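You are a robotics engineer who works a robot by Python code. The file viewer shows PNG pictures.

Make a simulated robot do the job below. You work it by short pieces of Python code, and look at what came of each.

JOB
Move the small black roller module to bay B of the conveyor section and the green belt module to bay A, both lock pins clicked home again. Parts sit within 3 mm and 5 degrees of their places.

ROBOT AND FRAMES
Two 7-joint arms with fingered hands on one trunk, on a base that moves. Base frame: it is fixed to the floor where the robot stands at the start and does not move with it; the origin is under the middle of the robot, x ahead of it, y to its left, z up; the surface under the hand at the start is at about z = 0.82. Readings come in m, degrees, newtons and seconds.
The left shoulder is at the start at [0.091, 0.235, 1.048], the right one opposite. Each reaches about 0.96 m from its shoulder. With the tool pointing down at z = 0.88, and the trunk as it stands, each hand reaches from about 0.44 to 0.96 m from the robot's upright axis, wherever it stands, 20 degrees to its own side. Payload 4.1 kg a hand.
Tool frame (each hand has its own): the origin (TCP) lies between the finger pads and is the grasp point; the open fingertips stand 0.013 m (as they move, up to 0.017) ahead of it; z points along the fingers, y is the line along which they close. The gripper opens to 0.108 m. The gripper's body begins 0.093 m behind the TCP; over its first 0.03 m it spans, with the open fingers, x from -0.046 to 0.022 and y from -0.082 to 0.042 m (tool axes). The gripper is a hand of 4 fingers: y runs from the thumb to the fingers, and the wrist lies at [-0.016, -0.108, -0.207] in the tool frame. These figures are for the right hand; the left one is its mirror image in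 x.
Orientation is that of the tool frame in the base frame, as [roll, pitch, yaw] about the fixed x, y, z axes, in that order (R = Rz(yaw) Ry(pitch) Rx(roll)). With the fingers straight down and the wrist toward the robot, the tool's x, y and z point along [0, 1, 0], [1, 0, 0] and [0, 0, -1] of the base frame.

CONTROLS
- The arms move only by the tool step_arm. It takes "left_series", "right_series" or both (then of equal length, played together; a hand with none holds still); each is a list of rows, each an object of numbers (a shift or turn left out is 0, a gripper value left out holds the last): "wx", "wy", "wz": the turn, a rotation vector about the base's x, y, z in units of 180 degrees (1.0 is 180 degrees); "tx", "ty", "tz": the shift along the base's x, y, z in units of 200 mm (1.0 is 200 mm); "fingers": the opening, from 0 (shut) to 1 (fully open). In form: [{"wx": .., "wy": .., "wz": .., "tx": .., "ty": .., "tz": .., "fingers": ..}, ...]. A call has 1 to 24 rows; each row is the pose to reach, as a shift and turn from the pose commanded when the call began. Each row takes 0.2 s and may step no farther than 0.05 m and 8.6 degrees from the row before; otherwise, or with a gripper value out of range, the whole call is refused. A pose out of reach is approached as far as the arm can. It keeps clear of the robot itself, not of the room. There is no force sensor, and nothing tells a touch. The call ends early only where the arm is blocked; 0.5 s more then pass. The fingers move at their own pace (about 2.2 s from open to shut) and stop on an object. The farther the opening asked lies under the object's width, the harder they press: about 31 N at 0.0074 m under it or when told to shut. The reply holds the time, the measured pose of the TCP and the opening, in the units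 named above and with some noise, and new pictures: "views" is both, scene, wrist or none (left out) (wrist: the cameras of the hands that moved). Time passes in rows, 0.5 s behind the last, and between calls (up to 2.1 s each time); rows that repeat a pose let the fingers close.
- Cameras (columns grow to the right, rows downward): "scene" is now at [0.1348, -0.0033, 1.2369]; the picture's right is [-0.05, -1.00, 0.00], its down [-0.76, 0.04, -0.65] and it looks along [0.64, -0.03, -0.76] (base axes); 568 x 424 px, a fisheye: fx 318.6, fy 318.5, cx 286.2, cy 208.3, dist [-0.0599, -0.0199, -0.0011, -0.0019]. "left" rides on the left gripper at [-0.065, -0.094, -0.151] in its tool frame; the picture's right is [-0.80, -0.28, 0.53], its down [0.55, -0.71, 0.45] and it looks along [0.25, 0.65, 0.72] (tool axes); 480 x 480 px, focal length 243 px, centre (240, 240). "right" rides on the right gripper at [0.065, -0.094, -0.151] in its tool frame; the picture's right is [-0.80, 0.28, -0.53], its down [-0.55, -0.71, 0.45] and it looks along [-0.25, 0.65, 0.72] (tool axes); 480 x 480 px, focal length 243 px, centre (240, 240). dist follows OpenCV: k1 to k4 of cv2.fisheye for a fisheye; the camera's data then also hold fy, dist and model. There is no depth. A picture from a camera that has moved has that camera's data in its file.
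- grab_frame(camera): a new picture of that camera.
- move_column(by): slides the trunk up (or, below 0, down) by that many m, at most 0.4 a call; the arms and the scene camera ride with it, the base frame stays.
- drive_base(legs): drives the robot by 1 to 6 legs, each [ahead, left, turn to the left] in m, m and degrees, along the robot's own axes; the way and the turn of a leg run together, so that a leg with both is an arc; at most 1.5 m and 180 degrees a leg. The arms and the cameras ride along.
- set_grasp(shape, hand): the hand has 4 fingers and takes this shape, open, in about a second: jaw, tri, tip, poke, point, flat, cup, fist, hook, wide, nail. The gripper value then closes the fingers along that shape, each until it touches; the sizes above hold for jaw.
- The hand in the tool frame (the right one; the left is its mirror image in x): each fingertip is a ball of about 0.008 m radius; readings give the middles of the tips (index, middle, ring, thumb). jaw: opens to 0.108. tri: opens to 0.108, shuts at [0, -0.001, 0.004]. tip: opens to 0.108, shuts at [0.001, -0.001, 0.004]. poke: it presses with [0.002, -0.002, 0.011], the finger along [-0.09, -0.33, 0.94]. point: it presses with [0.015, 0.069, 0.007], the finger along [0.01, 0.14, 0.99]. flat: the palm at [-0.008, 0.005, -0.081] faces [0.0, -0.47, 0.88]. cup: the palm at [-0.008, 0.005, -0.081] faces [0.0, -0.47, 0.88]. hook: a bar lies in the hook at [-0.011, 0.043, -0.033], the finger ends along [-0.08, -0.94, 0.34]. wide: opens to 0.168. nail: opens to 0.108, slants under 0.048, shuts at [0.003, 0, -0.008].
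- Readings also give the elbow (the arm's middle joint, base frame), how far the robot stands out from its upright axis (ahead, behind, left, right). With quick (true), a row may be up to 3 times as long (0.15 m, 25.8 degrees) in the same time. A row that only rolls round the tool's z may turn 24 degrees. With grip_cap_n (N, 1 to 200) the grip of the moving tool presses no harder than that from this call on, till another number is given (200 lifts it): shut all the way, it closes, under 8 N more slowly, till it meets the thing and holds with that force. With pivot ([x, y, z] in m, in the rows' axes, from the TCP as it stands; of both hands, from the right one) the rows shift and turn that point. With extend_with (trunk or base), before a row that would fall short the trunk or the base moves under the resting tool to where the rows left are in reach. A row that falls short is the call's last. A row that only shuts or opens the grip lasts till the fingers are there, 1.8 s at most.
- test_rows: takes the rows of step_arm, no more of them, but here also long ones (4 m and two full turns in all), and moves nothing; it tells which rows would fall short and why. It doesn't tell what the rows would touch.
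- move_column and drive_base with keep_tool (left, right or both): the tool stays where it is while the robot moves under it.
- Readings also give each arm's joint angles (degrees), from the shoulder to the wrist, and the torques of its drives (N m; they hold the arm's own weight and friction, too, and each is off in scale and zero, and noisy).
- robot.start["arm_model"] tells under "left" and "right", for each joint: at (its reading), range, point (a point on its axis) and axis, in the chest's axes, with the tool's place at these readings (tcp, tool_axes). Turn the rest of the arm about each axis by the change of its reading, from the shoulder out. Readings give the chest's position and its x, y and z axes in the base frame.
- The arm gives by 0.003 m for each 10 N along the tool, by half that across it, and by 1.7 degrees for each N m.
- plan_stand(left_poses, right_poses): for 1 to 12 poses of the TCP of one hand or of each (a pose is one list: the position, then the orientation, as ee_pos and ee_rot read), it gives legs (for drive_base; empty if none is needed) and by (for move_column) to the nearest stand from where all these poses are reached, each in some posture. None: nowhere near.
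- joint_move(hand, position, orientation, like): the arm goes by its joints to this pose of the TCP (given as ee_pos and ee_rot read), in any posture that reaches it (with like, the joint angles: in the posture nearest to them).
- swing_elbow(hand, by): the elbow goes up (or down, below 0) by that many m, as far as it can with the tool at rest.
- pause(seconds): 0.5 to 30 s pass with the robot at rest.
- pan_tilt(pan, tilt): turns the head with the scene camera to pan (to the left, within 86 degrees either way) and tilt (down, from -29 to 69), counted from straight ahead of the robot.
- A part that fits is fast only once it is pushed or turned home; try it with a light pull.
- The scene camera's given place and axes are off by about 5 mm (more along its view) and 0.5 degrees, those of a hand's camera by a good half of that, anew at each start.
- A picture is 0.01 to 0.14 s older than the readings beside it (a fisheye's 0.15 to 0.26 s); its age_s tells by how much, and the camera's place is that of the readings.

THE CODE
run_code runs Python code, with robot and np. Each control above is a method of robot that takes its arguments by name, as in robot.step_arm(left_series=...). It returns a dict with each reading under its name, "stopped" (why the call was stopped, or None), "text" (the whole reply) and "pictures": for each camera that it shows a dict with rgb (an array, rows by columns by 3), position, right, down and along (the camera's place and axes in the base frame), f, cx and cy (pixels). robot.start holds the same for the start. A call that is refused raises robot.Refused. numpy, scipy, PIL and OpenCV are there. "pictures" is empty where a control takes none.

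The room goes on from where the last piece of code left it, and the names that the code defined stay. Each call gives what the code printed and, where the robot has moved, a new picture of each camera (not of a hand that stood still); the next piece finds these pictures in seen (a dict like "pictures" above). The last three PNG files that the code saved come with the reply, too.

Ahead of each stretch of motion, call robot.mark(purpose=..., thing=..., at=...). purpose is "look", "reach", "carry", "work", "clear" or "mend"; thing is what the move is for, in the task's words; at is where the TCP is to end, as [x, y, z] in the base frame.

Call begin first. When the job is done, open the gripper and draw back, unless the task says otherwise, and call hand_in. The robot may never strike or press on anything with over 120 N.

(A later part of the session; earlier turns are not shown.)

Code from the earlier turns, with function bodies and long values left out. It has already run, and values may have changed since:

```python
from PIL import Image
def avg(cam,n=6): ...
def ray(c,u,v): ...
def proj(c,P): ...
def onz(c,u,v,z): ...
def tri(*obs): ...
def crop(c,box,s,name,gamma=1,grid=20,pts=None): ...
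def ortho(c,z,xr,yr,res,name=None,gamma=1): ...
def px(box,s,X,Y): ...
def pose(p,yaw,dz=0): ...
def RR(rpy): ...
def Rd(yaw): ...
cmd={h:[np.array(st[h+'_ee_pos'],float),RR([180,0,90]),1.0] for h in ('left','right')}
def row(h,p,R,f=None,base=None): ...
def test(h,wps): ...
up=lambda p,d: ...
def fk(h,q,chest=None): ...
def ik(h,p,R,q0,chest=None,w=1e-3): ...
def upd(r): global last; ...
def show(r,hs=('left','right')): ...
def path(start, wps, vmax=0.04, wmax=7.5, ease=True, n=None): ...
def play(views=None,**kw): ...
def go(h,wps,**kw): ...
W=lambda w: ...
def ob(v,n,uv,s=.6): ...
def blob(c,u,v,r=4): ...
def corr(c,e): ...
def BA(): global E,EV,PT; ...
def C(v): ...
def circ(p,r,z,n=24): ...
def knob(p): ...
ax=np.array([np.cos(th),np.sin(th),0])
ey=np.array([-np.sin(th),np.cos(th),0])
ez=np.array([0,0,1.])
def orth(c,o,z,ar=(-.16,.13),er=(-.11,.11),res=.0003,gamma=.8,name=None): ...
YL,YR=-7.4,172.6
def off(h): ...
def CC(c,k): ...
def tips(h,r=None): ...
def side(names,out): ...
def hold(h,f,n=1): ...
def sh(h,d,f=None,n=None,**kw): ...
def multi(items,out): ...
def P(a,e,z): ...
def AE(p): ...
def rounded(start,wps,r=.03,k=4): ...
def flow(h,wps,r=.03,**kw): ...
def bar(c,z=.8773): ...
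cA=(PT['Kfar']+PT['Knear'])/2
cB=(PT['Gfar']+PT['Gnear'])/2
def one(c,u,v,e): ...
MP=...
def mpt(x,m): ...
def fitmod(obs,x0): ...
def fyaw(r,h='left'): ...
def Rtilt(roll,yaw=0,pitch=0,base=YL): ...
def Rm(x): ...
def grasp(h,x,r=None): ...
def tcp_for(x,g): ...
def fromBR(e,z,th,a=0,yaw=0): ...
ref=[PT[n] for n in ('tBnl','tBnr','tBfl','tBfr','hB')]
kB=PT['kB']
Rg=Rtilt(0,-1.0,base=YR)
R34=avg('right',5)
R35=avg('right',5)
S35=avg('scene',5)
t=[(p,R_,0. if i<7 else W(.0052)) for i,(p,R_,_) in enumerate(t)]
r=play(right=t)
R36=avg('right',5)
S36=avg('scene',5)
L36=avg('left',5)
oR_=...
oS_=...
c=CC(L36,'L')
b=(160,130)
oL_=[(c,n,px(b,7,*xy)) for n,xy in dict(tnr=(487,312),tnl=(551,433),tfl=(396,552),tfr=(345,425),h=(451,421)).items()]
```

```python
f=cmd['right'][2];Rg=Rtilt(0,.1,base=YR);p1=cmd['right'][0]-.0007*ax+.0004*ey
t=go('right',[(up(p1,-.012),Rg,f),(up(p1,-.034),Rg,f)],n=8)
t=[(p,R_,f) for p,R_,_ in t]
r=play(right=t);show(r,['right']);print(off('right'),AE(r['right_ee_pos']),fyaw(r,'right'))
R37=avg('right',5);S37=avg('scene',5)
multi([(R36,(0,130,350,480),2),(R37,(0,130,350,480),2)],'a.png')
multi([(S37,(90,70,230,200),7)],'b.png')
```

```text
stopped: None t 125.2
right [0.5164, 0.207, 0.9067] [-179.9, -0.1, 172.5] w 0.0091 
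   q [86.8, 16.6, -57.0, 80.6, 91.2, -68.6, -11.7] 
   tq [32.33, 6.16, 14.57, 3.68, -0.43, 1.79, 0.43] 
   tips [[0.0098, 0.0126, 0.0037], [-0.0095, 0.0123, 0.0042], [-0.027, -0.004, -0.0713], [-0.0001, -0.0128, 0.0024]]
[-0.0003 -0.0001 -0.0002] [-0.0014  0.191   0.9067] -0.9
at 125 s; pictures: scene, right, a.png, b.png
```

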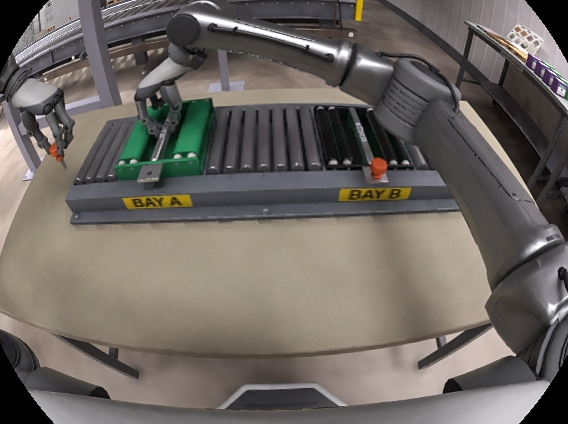

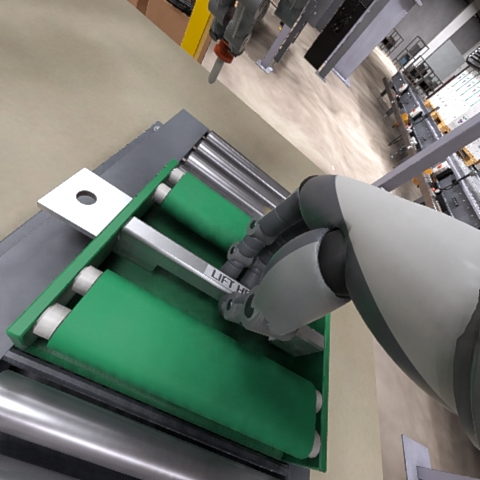

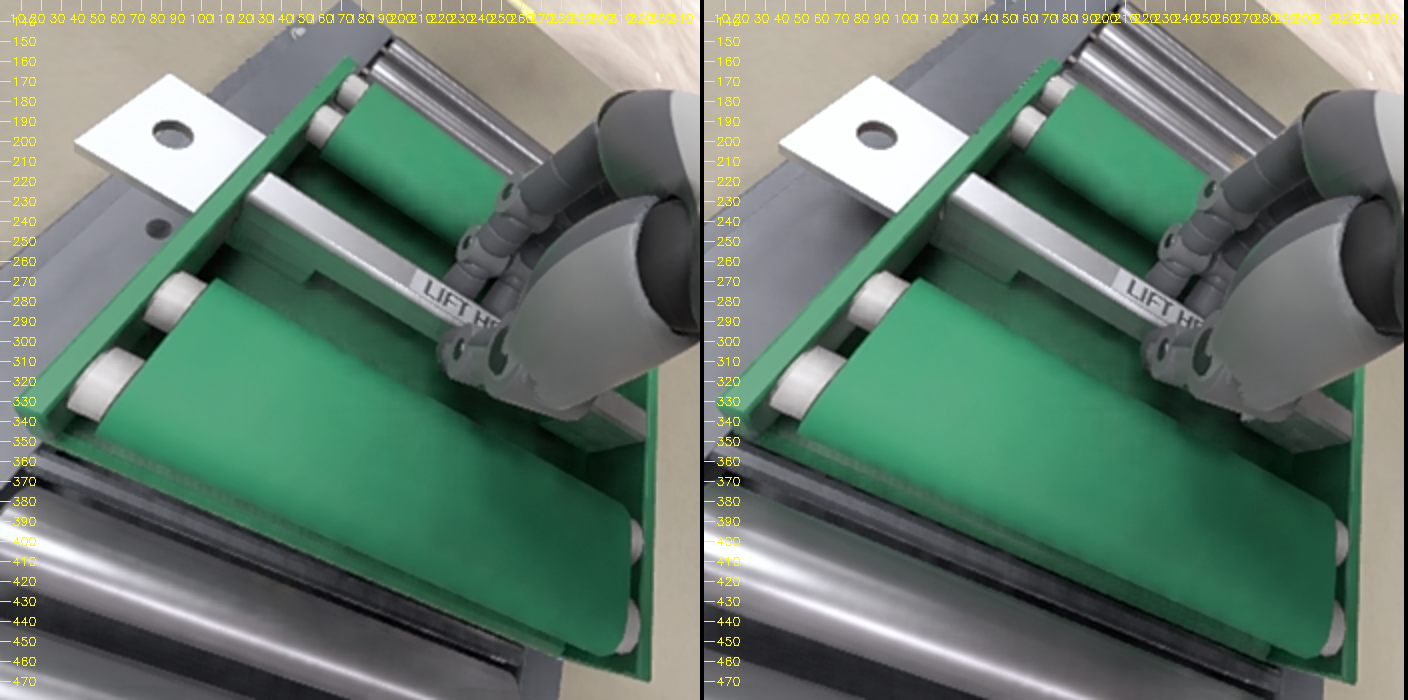

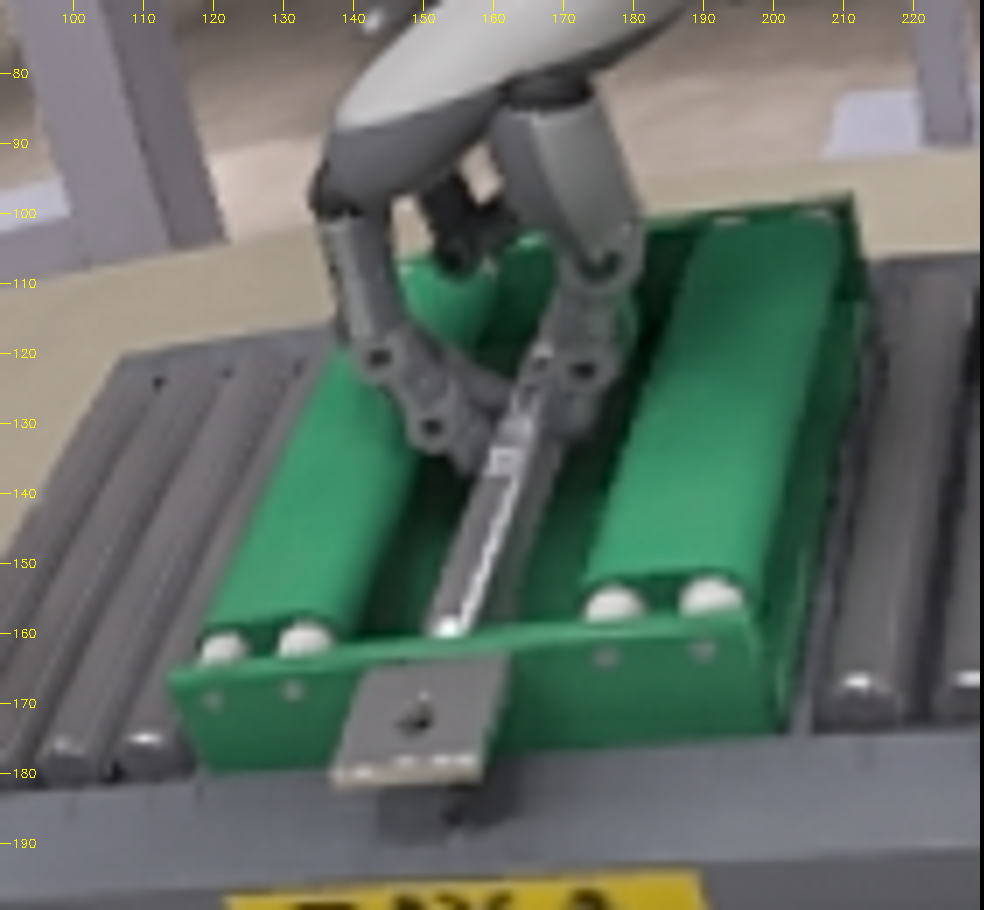

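```python
t=go('right',[(up(cmd['right'][0],-.0325)-.0003*ey,Rg,f)],n=7);t=[(p,R_,f) for p,R_,_ in t]
r=play(right=t);show(r,['right']);print(off('right'),AE(r['right_ee_pos']),AE(r['right_elbow']))
R38=avg('right',5);S38=avg('scene',5);L38=avg('left',5)
refA=[PT[n] for n in ('tAnl','tAnr','tAfl','tAfr')]+[P(-.1212,.1897,.8765)]
multi([(R38,(20,145,150,255),6,proj(CC(R38,'R'),refA)),(L38,(220,185,275,245),10,proj(CC(L38,'L'),refA))],'a.png')
multi([(S38,(105,100,225,200),7,proj(CC(S38,'S'),refA))],'b.png')
```

```text
stopped: None t 127.1
right [0.5171, 0.2068, 0.8784] [180.0, -0.1, 172.5] w 0.0091 
   q [84.3, 16.1, -58.2, 80.9, 89.2, -67.0, -12.3] 
   tq [27.2, 4.13, 10.8, 4.0, 0.39, 0.74, 0.23] 
   tips [[0.0098, 0.0126, 0.0037], [-0.0106, 0.012, 0.0039], [-0.027, -0.004, -0.0713], [-0.0001, -0.0128, 0.0024]]
[-0.0011 -0.0002 -0.0044] [-0.0007  0.1909  0.8784] [-0.1508 -0.2182  1.0255]
at 127 s; pictures: scene, right, a.png, b.png
```

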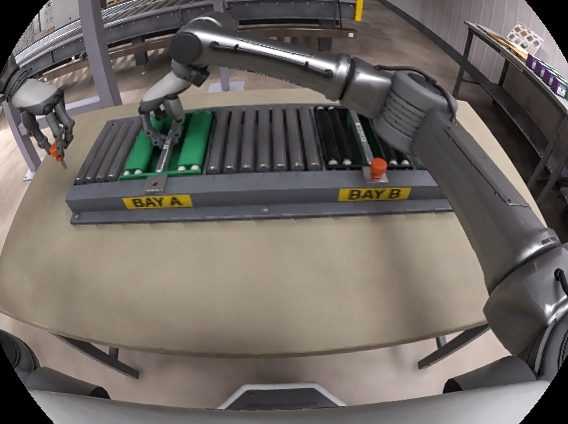

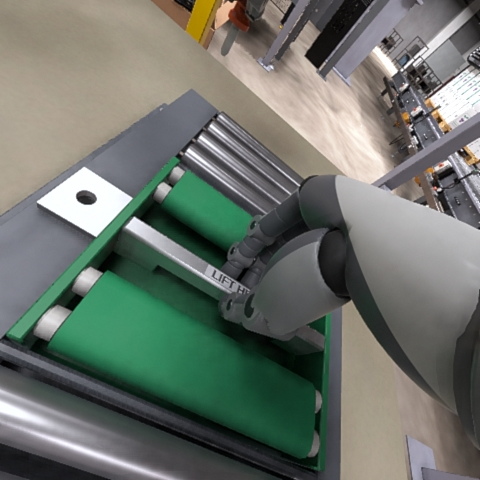

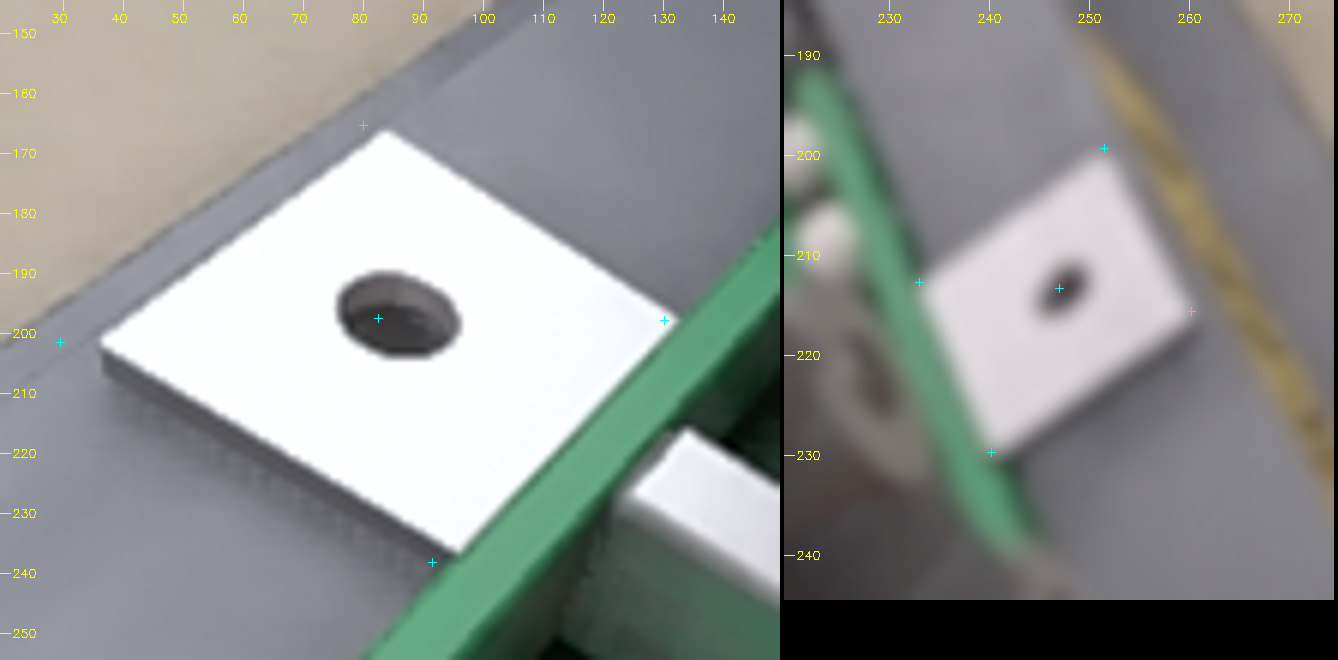

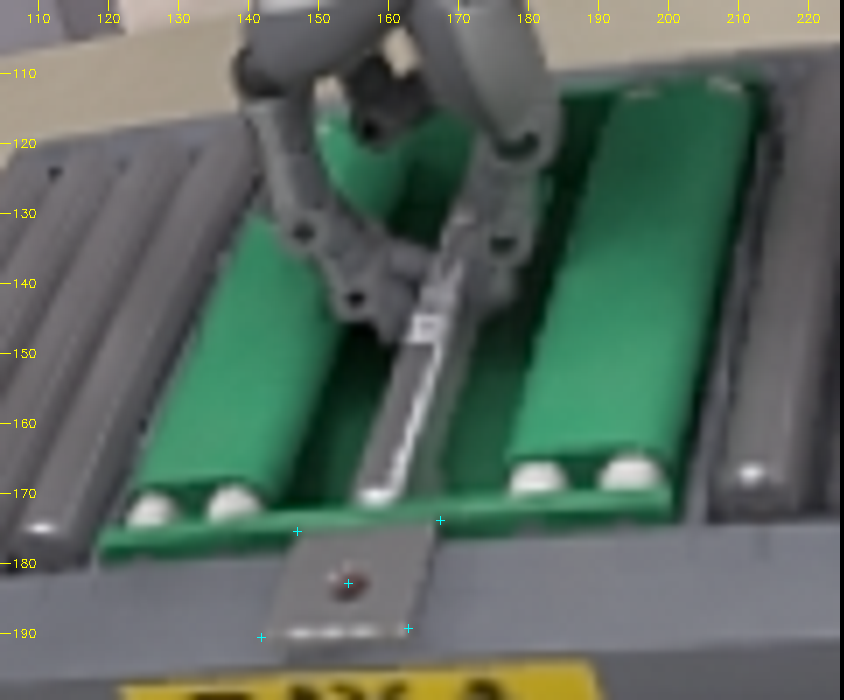

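```python
restR=P(-.13,-.12,1.04)
robot.mark(purpose='clear',thing='green belt module',at=restR.tolist())
p=up(cmd['right'][0],.002)
r=play(right=[(p,Rg,f),(p,Rg,W(.021)),(p,Rg,W(.021))]);print(r['right_fingertips'],AE(r['right_ee_pos']))
assert min(abs(np.array(r['right_fingertips'])[[0,1,3],1]))>.015
t=go('right',[(up(p,.035),Rg,W(.021))],n=3,ease=False)
t+=path(t[-1],rounded(t[-1],[(up(p,.09),Rg,W(.04)),(restR,Rd(YR),1.)],.04),n=13)
r=play(right=t)
fl=cmd['left'][2]
robot.mark(purpose='carry',thing='lock pin of bay A',at=P(-.121,.19,.9).tolist())
t=flow('left',[(P(-.1215,.19,.962),Rd(YL),fl),(P(-.1215,.19,.935),Rd(YL),fl)],r=.03,n=10);t=[(p,R_,fl) for p,R_,_ in t]
r=play(left=t);show(r);print(off('left'),AE(r['left_ee_pos']))
L39=avg('left',6);S39=avg('scene',6);R39=avg('right',6)
u,v=proj(CC(R39,'R'),P(-.121,.19,.89))[0].astype(int);bR39=(u-25,v-25,u+25,v+25)
multi([(L39,(220,255,310,345),7,proj(CC(L39,'L'),refA)),(S39,(120,130,185,200),10,proj(CC(S39,'S'),refA))],'a.png')
multi([(R39,bR39,14)],'b.png');print(bR39)
```

```text
[[0.0102, 0.0179, 0.0036], [-0.0088, 0.0159, 0.0038], [-0.027, -0.004, -0.0713], [-0.001, -0.0187, 0.0034]] [-0.0006  0.1873  0.8768]
stopped: None t 136.0
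left [0.3957, 0.2203, 0.9379] [-179.9, 0.2, -7.7] w 0.0187 
   q [57.5, 71.6, -29.7, 125.6, 115.9, -77.4, -22.3] 
   tq [15.21, 8.48, 9.72, -1.48, -0.39, 0.72, -0.07] 
   tips [[-0.0099, 0.0171, 0.0053], [0.0085, 0.016, 0.0043], [0.028, -0.0037, -0.0716], [0.0009, -0.0189, 0.0029]]
right [0.3485, -0.0859, 1.0389] [180.0, 0.0, 172.6] w 0.1069 
   q [77.2, 62.5, -33.8, 122.0, 118.4, -80.4, -7.3] 
   tq [19.16, 6.08, 9.12, -0.87, -0.24, 0.62, 0.09] 
   tips [[0.0101, 0.0609, 0.0039], [-0.0091, 0.0607, 0.0048], [-0.0269, -0.0075, -0.0599], [-0.0068, -0.0611, 0.0017]]
[ 0.0015  0.0012 -0.0029] [-0.1228  0.1887  0.9379]
(np.int64(222), np.int64(161), np.int64(272), np.int64(211))
at 136 s; pictures: scene, right, left, a.png, b.png
```

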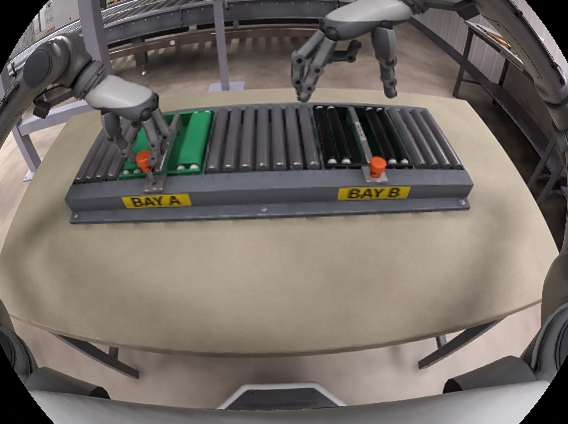

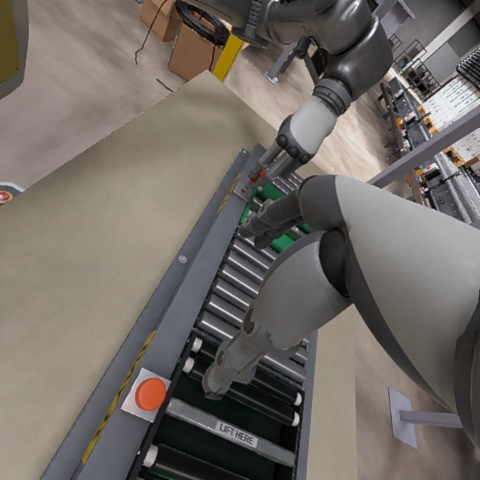

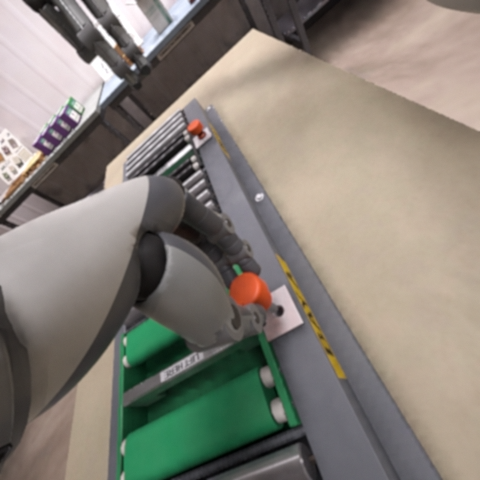

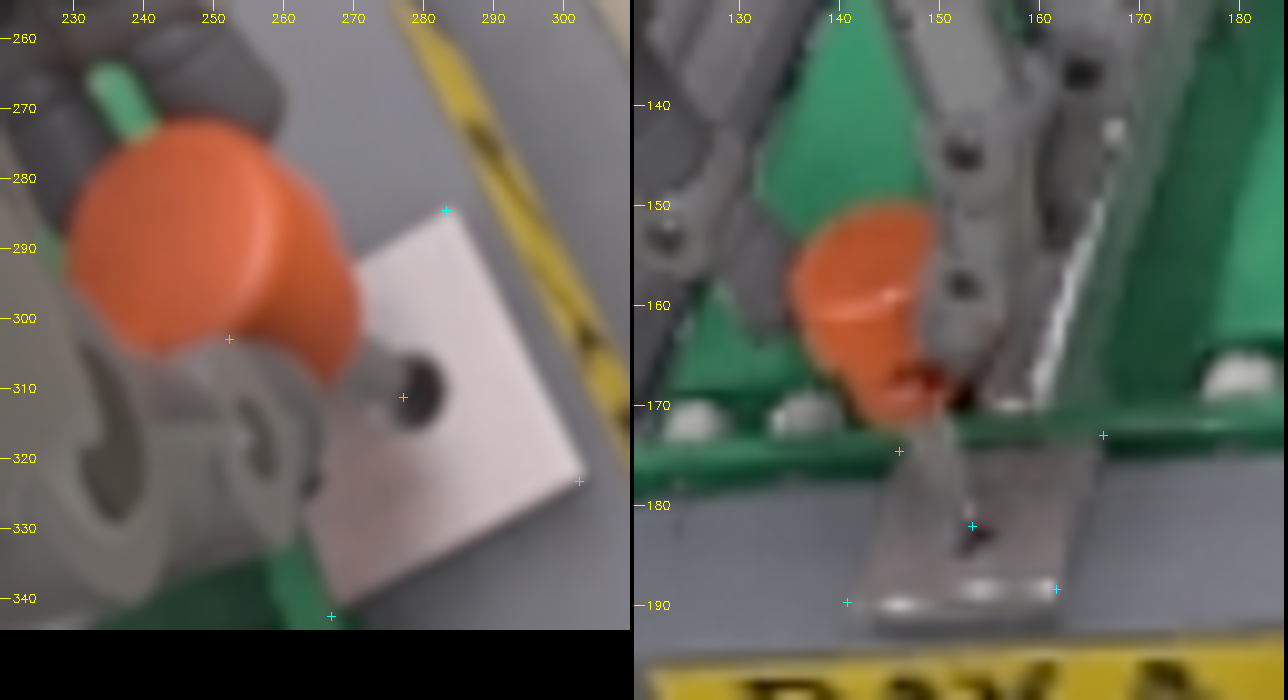

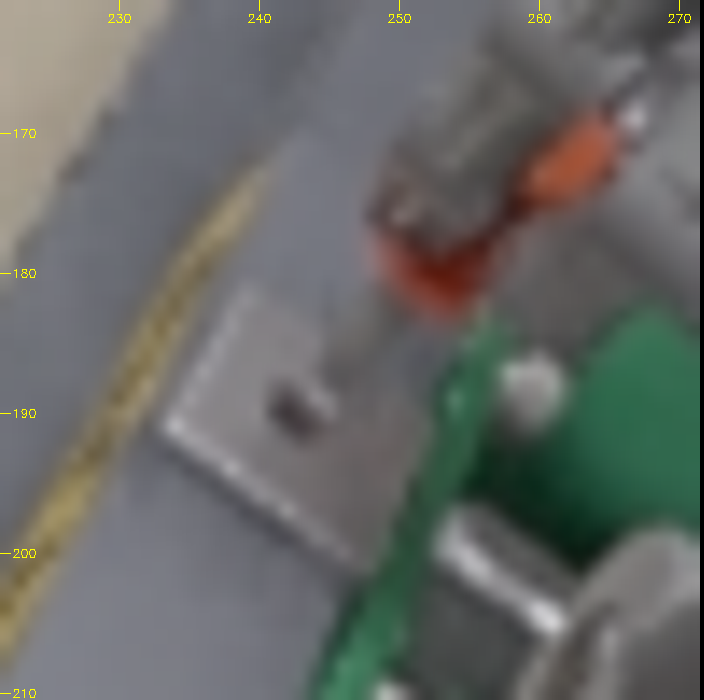

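```python
cl,cs,cr=CC(L39,'L'),CC(S39,'S'),CC(R39,'R')
h_,res=tri((cl,*px((220,255),7,410,393)),(cs,*px((120,130),10,972-634,532)),(cr,*px((222,161),14,300,406)));print(AE(h_),res)
t_,res=tri((cl,*px((220,255),7,381,377)),(cs,*px((120,130),10,946-634,480)),(cr,*px((222,161),14,347,355)));print(AE(t_),res)
k_,res=tri((cl,*px((220,255),7,174,237)),(cs,*px((120,130),10,872-634,258)));print(AE(k_),res)
print(np.linalg.norm(k_-t_))
multi([(L39,(255,290,295,325),16),(S39,(140,165,170,195),20)],'a.png')
```

```text
[-0.123   0.1898  0.8774] [array([ 0.3, -0.4]), array([-0.4, -0.2]), array([-0.1,  0.3])]
[-0.1231  0.1909  0.8894] [array([-0.6, -0.2]), array([-0.3,  0.1]), array([-0.1,  0.1])]
[-0.1238  0.1884  0.9398] [array([-0.7, -0.1]), array([-0.1,  0.3])]
0.050467232685273866
at 136 s; pictures: a.png
```

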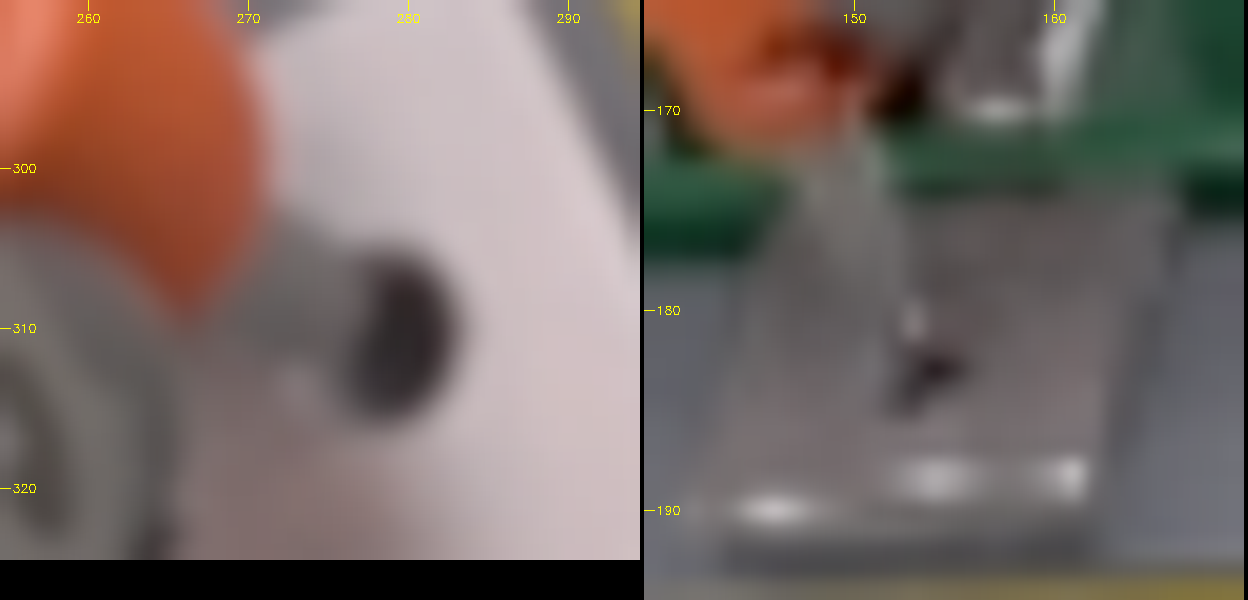

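```python
Rp=Rtilt(-2.3);p1=cmd['left'][0]+.0002*ax+.0007*ey
robot.mark(purpose='carry',thing='lock pin of bay A, into its hole',at=up(p1,-.024).tolist())
t=go('left',[(up(p1,-.004),Rp,fl)],n=3)
t+=path(t[-1],[(up(p1,-.0245),Rp,fl)],n=6);t=[(p,R_,fl) for p,R_,_ in t]
r=play(left=t);show(r,['left']);print(off('left'),AE(r['left_ee_pos']))
kA=PT['kA']
def lookA(name):
    L=avg('left',5);S=avg('scene',5);R_=avg('right',5)
    multi([(L,(210,255,310,345),6,proj(CC(L,'L'),np.r_[refA,knob(kA)[:24:2]])),(S,(120,140,185,200),9,proj(CC(S,'S'),np.r_[refA,knob(kA)[:24:2]])),(R_,bR39,9)],name)
    return L,S,R_
L40,S40,R40=lookA('a.png')
```

```text
stopped: None t 138.3
left [0.3964, 0.2218, 0.9131] [177.9, 0.0, -7.3] w 0.0199 
   q [53.1, 71.8, -29.4, 126.6, 114.2, -73.9, -24.4] 
   tq [13.61, 8.6, 8.15, -0.64, -0.15, 0.67, 0.1] 
   tips [[-0.0098, 0.0167, 0.0038], [0.0085, 0.016, 0.0043], [0.028, -0.0037, -0.0716], [0.0009, -0.0189, 0.0029]]
[ 0.001   0.0003 -0.0026] [-0.1223  0.1902  0.9131]
at 138 s; pictures: scene, left, a.png
```

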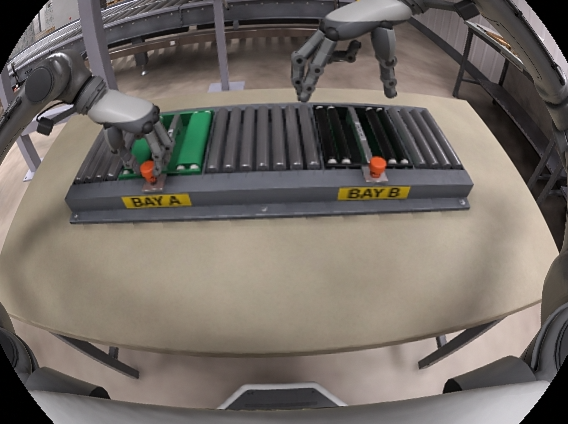

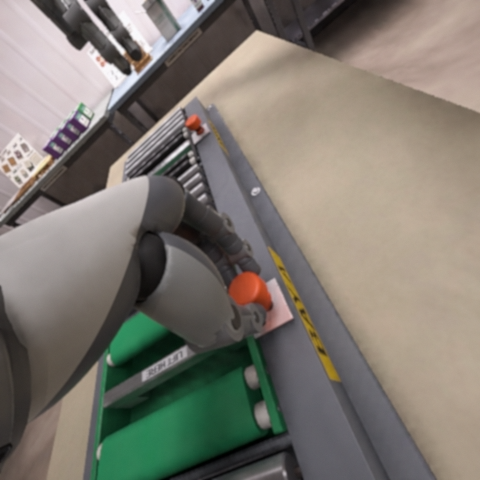

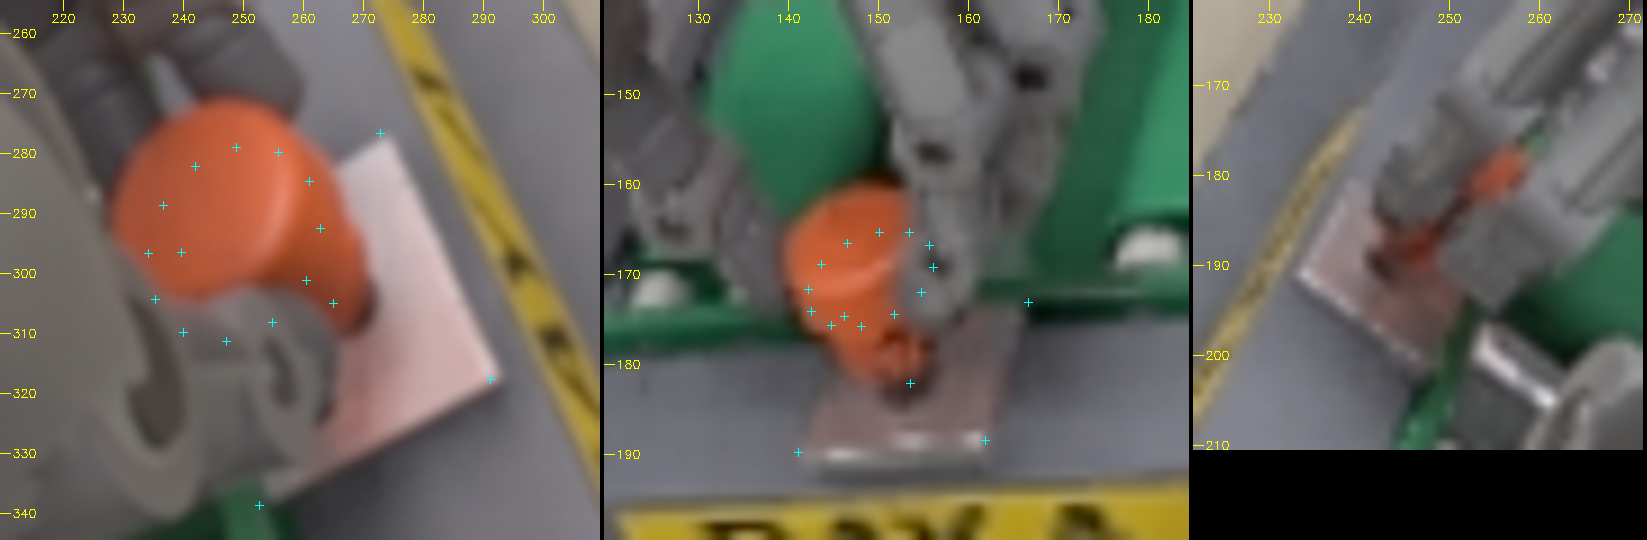

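```python
robot.mark(purpose='work',thing='press the lock pin of bay A home',at=P(-.122,.19,.901).tolist())
t=sh('left',-.0195*ez-.0002*ey,n=7);t=[(p,R_,fl) for p,R_,_ in t]
r=play(left=t);show(r,['left']);print(off('left'),AE(r['left_ee_pos']))
L41,S41,R41=lookA('a.png')
```

```text
stopped: None t 140.2
left [0.3978, 0.22, 0.8981] [177.8, -0.1, -7.1] w 0.0203 
   q [51.6, 71.3, -30.0, 126.7, 112.6, -72.9, -25.2] 
   tq [8.93, 6.56, 3.36, 0.36, 0.13, -0.43, -0.17] 
   tips [[-0.0091, 0.0156, 0.0044], [0.01, 0.016, 0.0038], [0.028, -0.0037, -0.0716], [0.0009, -0.0189, 0.0029]]
[-0.0004  0.0019 -0.0071] [-0.1207  0.1886  0.8981]
at 140 s; pictures: scene, left, a.png
```

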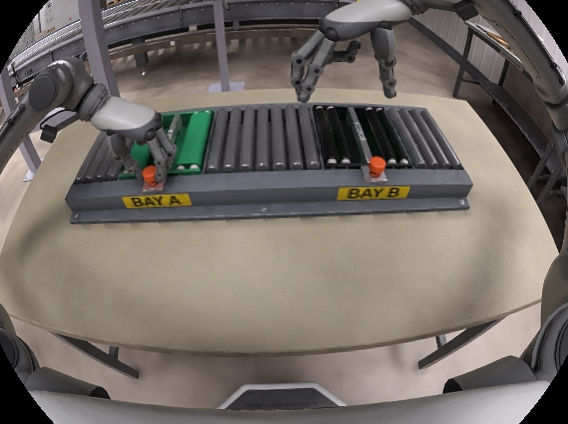

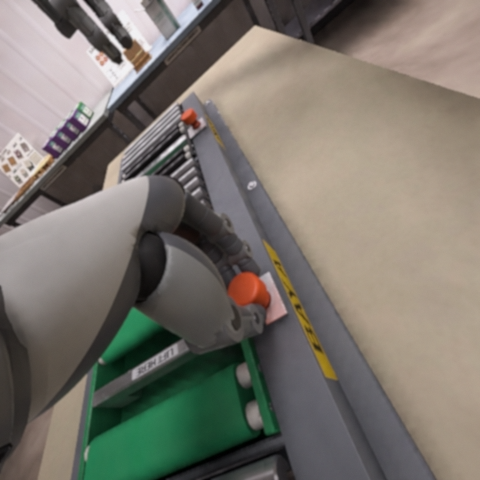

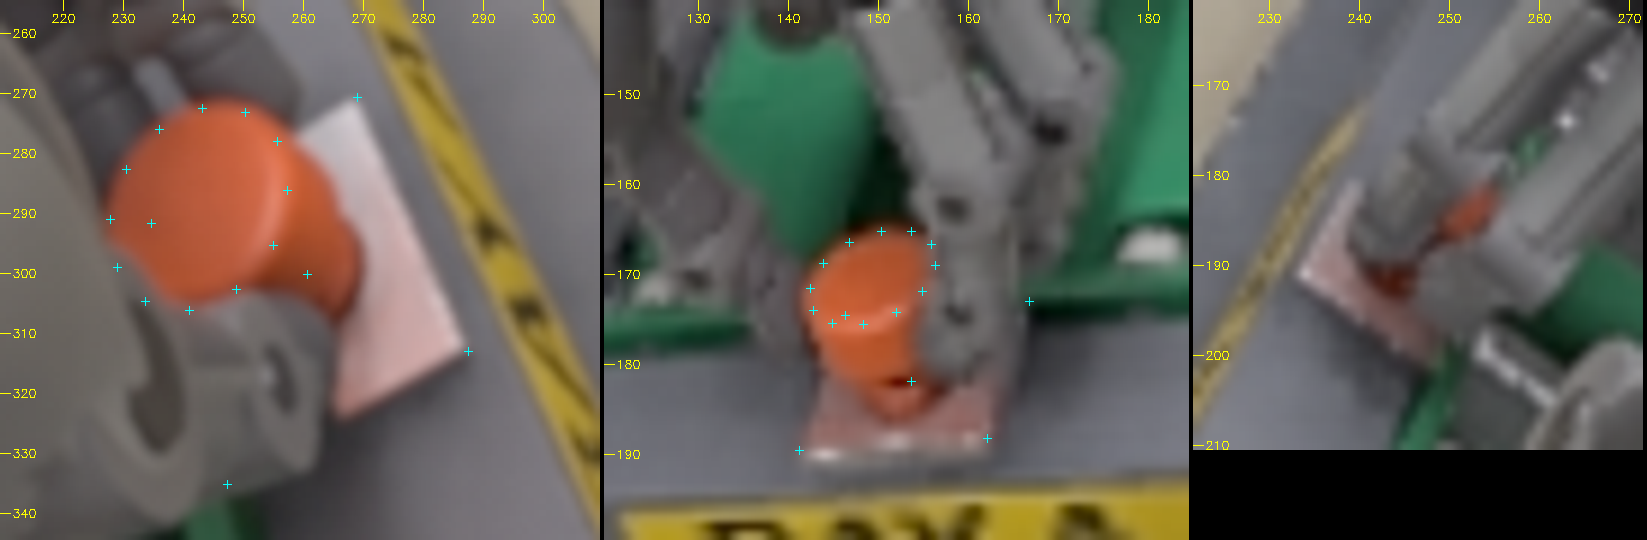

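```python
robot.mark(purpose='work',thing='light pull on the lock pin of bay A',at=P(-.122,.19,.903).tolist())
t=sh('left',(0.9035-cmd['left'][0][2])*ez,n=5);t=[(p,R_,fl) for p,R_,_ in t]
r=play(left=t);show(r,['left']);print(off('left'),AE(r['left_ee_pos']))
L42,S42,R42=lookA('a.png')
```

```text
stopped: None t 141.7
left [0.396, 0.2207, 0.9028] [177.9, 0.2, -7.4] w 0.0184 
   q [52.0, 71.5, -29.7, 126.9, 113.3, -73.3, -24.8] 
   tq [18.59, 10.0, 13.07, -0.56, -0.01, 1.5, 0.21] 
   tips [[-0.01, 0.0159, 0.004], [0.0091, 0.0158, 0.0046], [0.028, -0.0037, -0.0716], [0.0008, -0.0202, 0.003]]
[0.0014 0.0012 0.0007] [-0.1226  0.1891  0.9028]
at 142 s; pictures: scene, left, a.png
```

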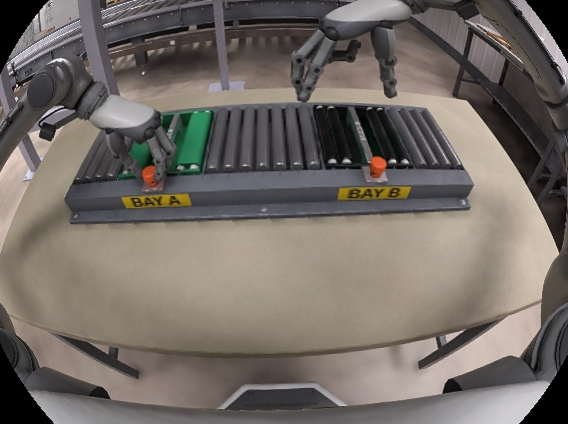

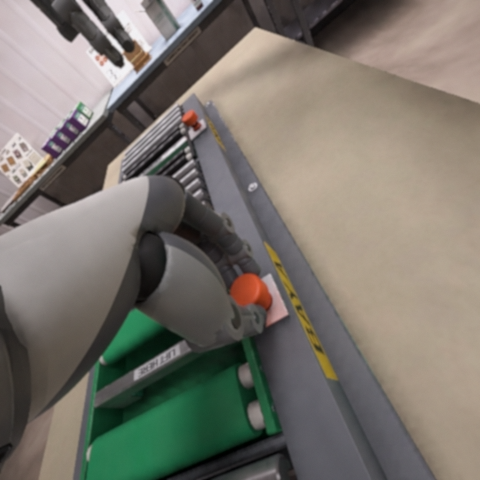

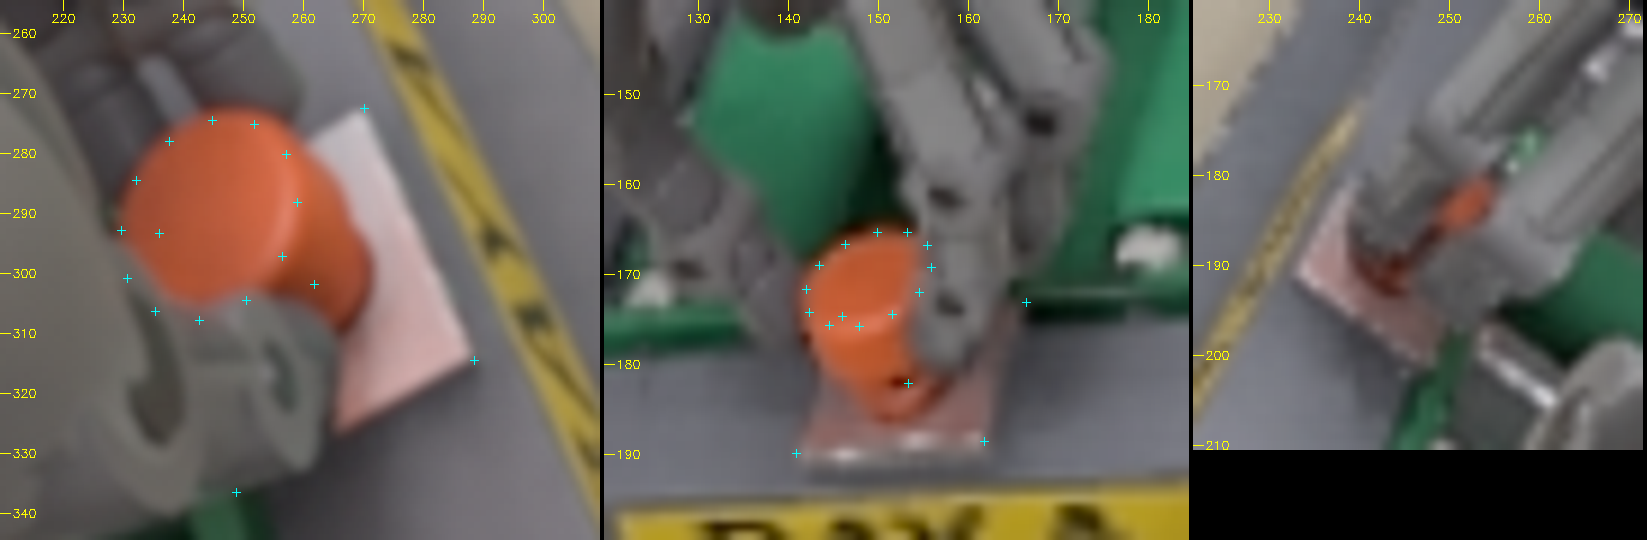

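```python
restL=P(-.13,.22,1.04)
robot.mark(purpose='clear',thing='lock pin of bay A',at=restL.tolist())
p=up(cmd['left'][0],-.004)
r=play(left=[(p,Rp,fl),(p,Rp,W(.05)),(p,Rp,W(.05))]);print(r['left_fingertips'])
assert min(abs(np.array(r['left_fingertips'])[[0,1,3],1]))>.026
r=play(left=flow('left',[(up(p,.06),Rd(YL),.75),(restL,Rd(YL),1.)],r=.03,n=8));show(r)
Lf=avg('left',6);Sf=avg('scene',8);Rf=avg('right',6)
Image.fromarray(np.hstack([orth(CC(Sf,'S'),cA,.878,res=.0004),orth(CC(Sf,'S'),cB,.878,res=.0004,gamma=.6)])).save('a1.png')
Image.fromarray(np.hstack([orth(C('S1'),cA,.878,res=.0004,gamma=.6),orth(C('S1'),cB,.878,res=.0004)])).save('a2.png')
multi([(Sf,(125,150,185,200),8,proj(CC(Sf,'S'),np.r_[refA,knob(kA)[:24:2]])),(Sf,(345,140,405,190),8,proj(CC(Sf,'S'),np.r_[ref,knob(kB)[:24:2]])),(Rf,bR39,8,proj(CC(Rf,'R'),np.r_[refA,knob(kA)[:24:2]]))],'a3.png')
```

```text
[[-0.0104, 0.0319, 0.0038], [0.0087, 0.0331, 0.0042], [0.0262, -0.008, -0.0602], [0.003, -0.0331, 0.0035]]
stopped: None t 145.9
left [0.3924, 0.25, 1.0416] [180.0, -0.1, -7.4] w 0.1002 
   q [65.2, 75.1, -23.0, 119.1, 126.7, -86.3, -21.4] 
   tq [15.84, 7.03, 8.88, -2.12, -0.49, 0.65, 0.07] 
   tips [[-0.01, 0.0557, 0.0035], [0.0089, 0.0572, 0.0055], [0.0262, -0.008, -0.0602], [0.0071, -0.0581, 0.0032]]
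right [0.3486, -0.0863, 1.0386] [180.0, 0.0, 172.6] w 0.1069 
   q [76.4, 62.5, -34.1, 122.5, 117.7, -79.8, -7.5] 
   tq [19.95, 6.31, 9.63, -0.65, -0.26, 0.76, 0.23] 
   tips [[0.0101, 0.0609, 0.0039], [-0.0091, 0.0607, 0.0048], [-0.0269, -0.0075, -0.0599], [-0.0068, -0.0611, 0.0017]]
at 146 s; pictures: scene, left, a1.png, a2.png, a3.png
```

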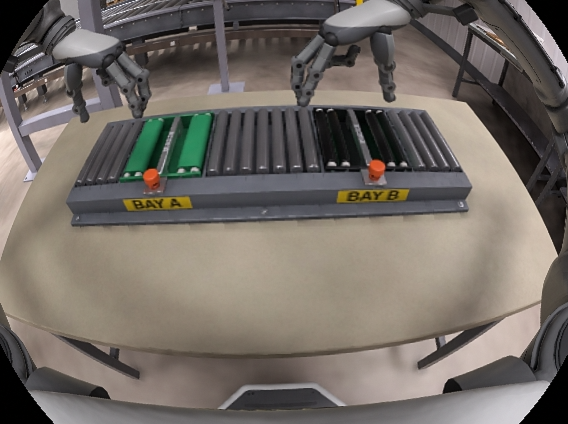

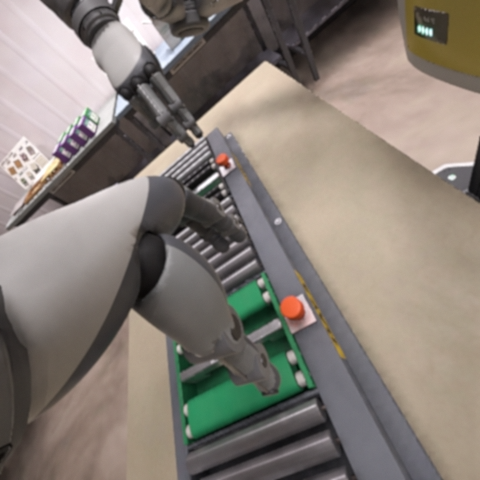

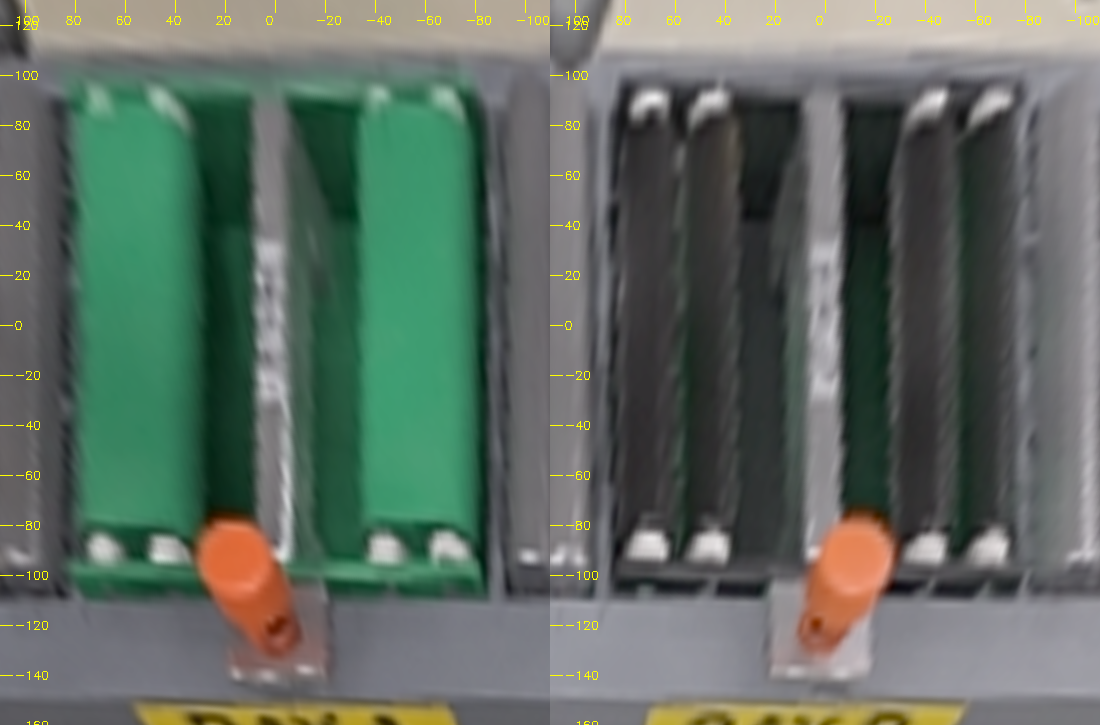

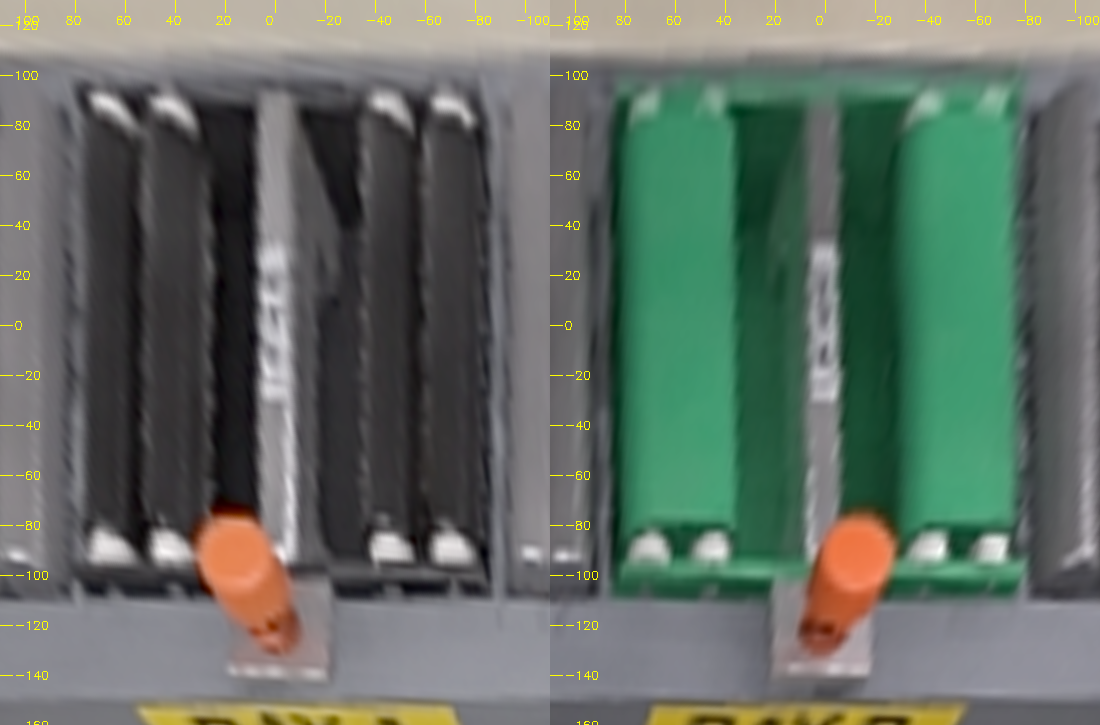

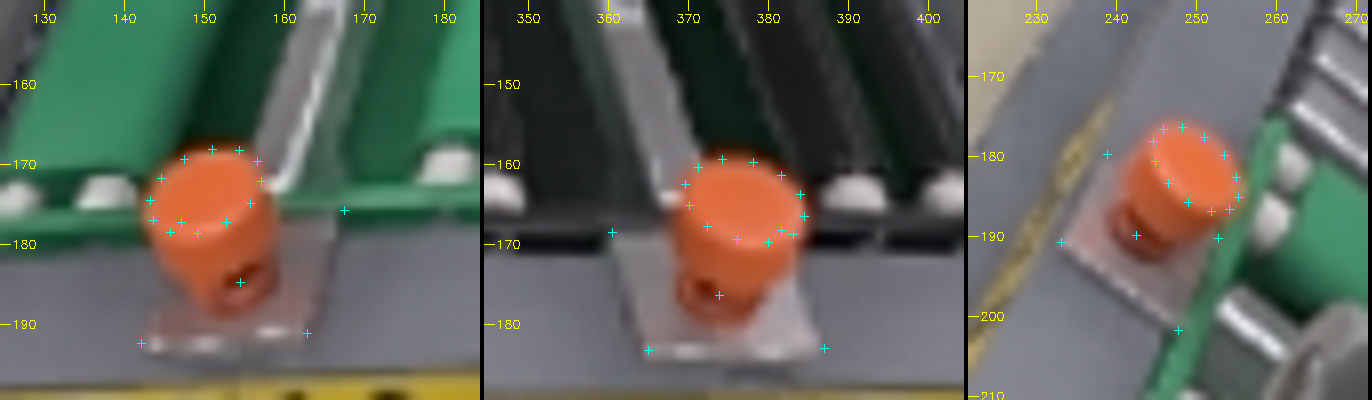

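Request:
hand_in()

```text
Handed in.
```

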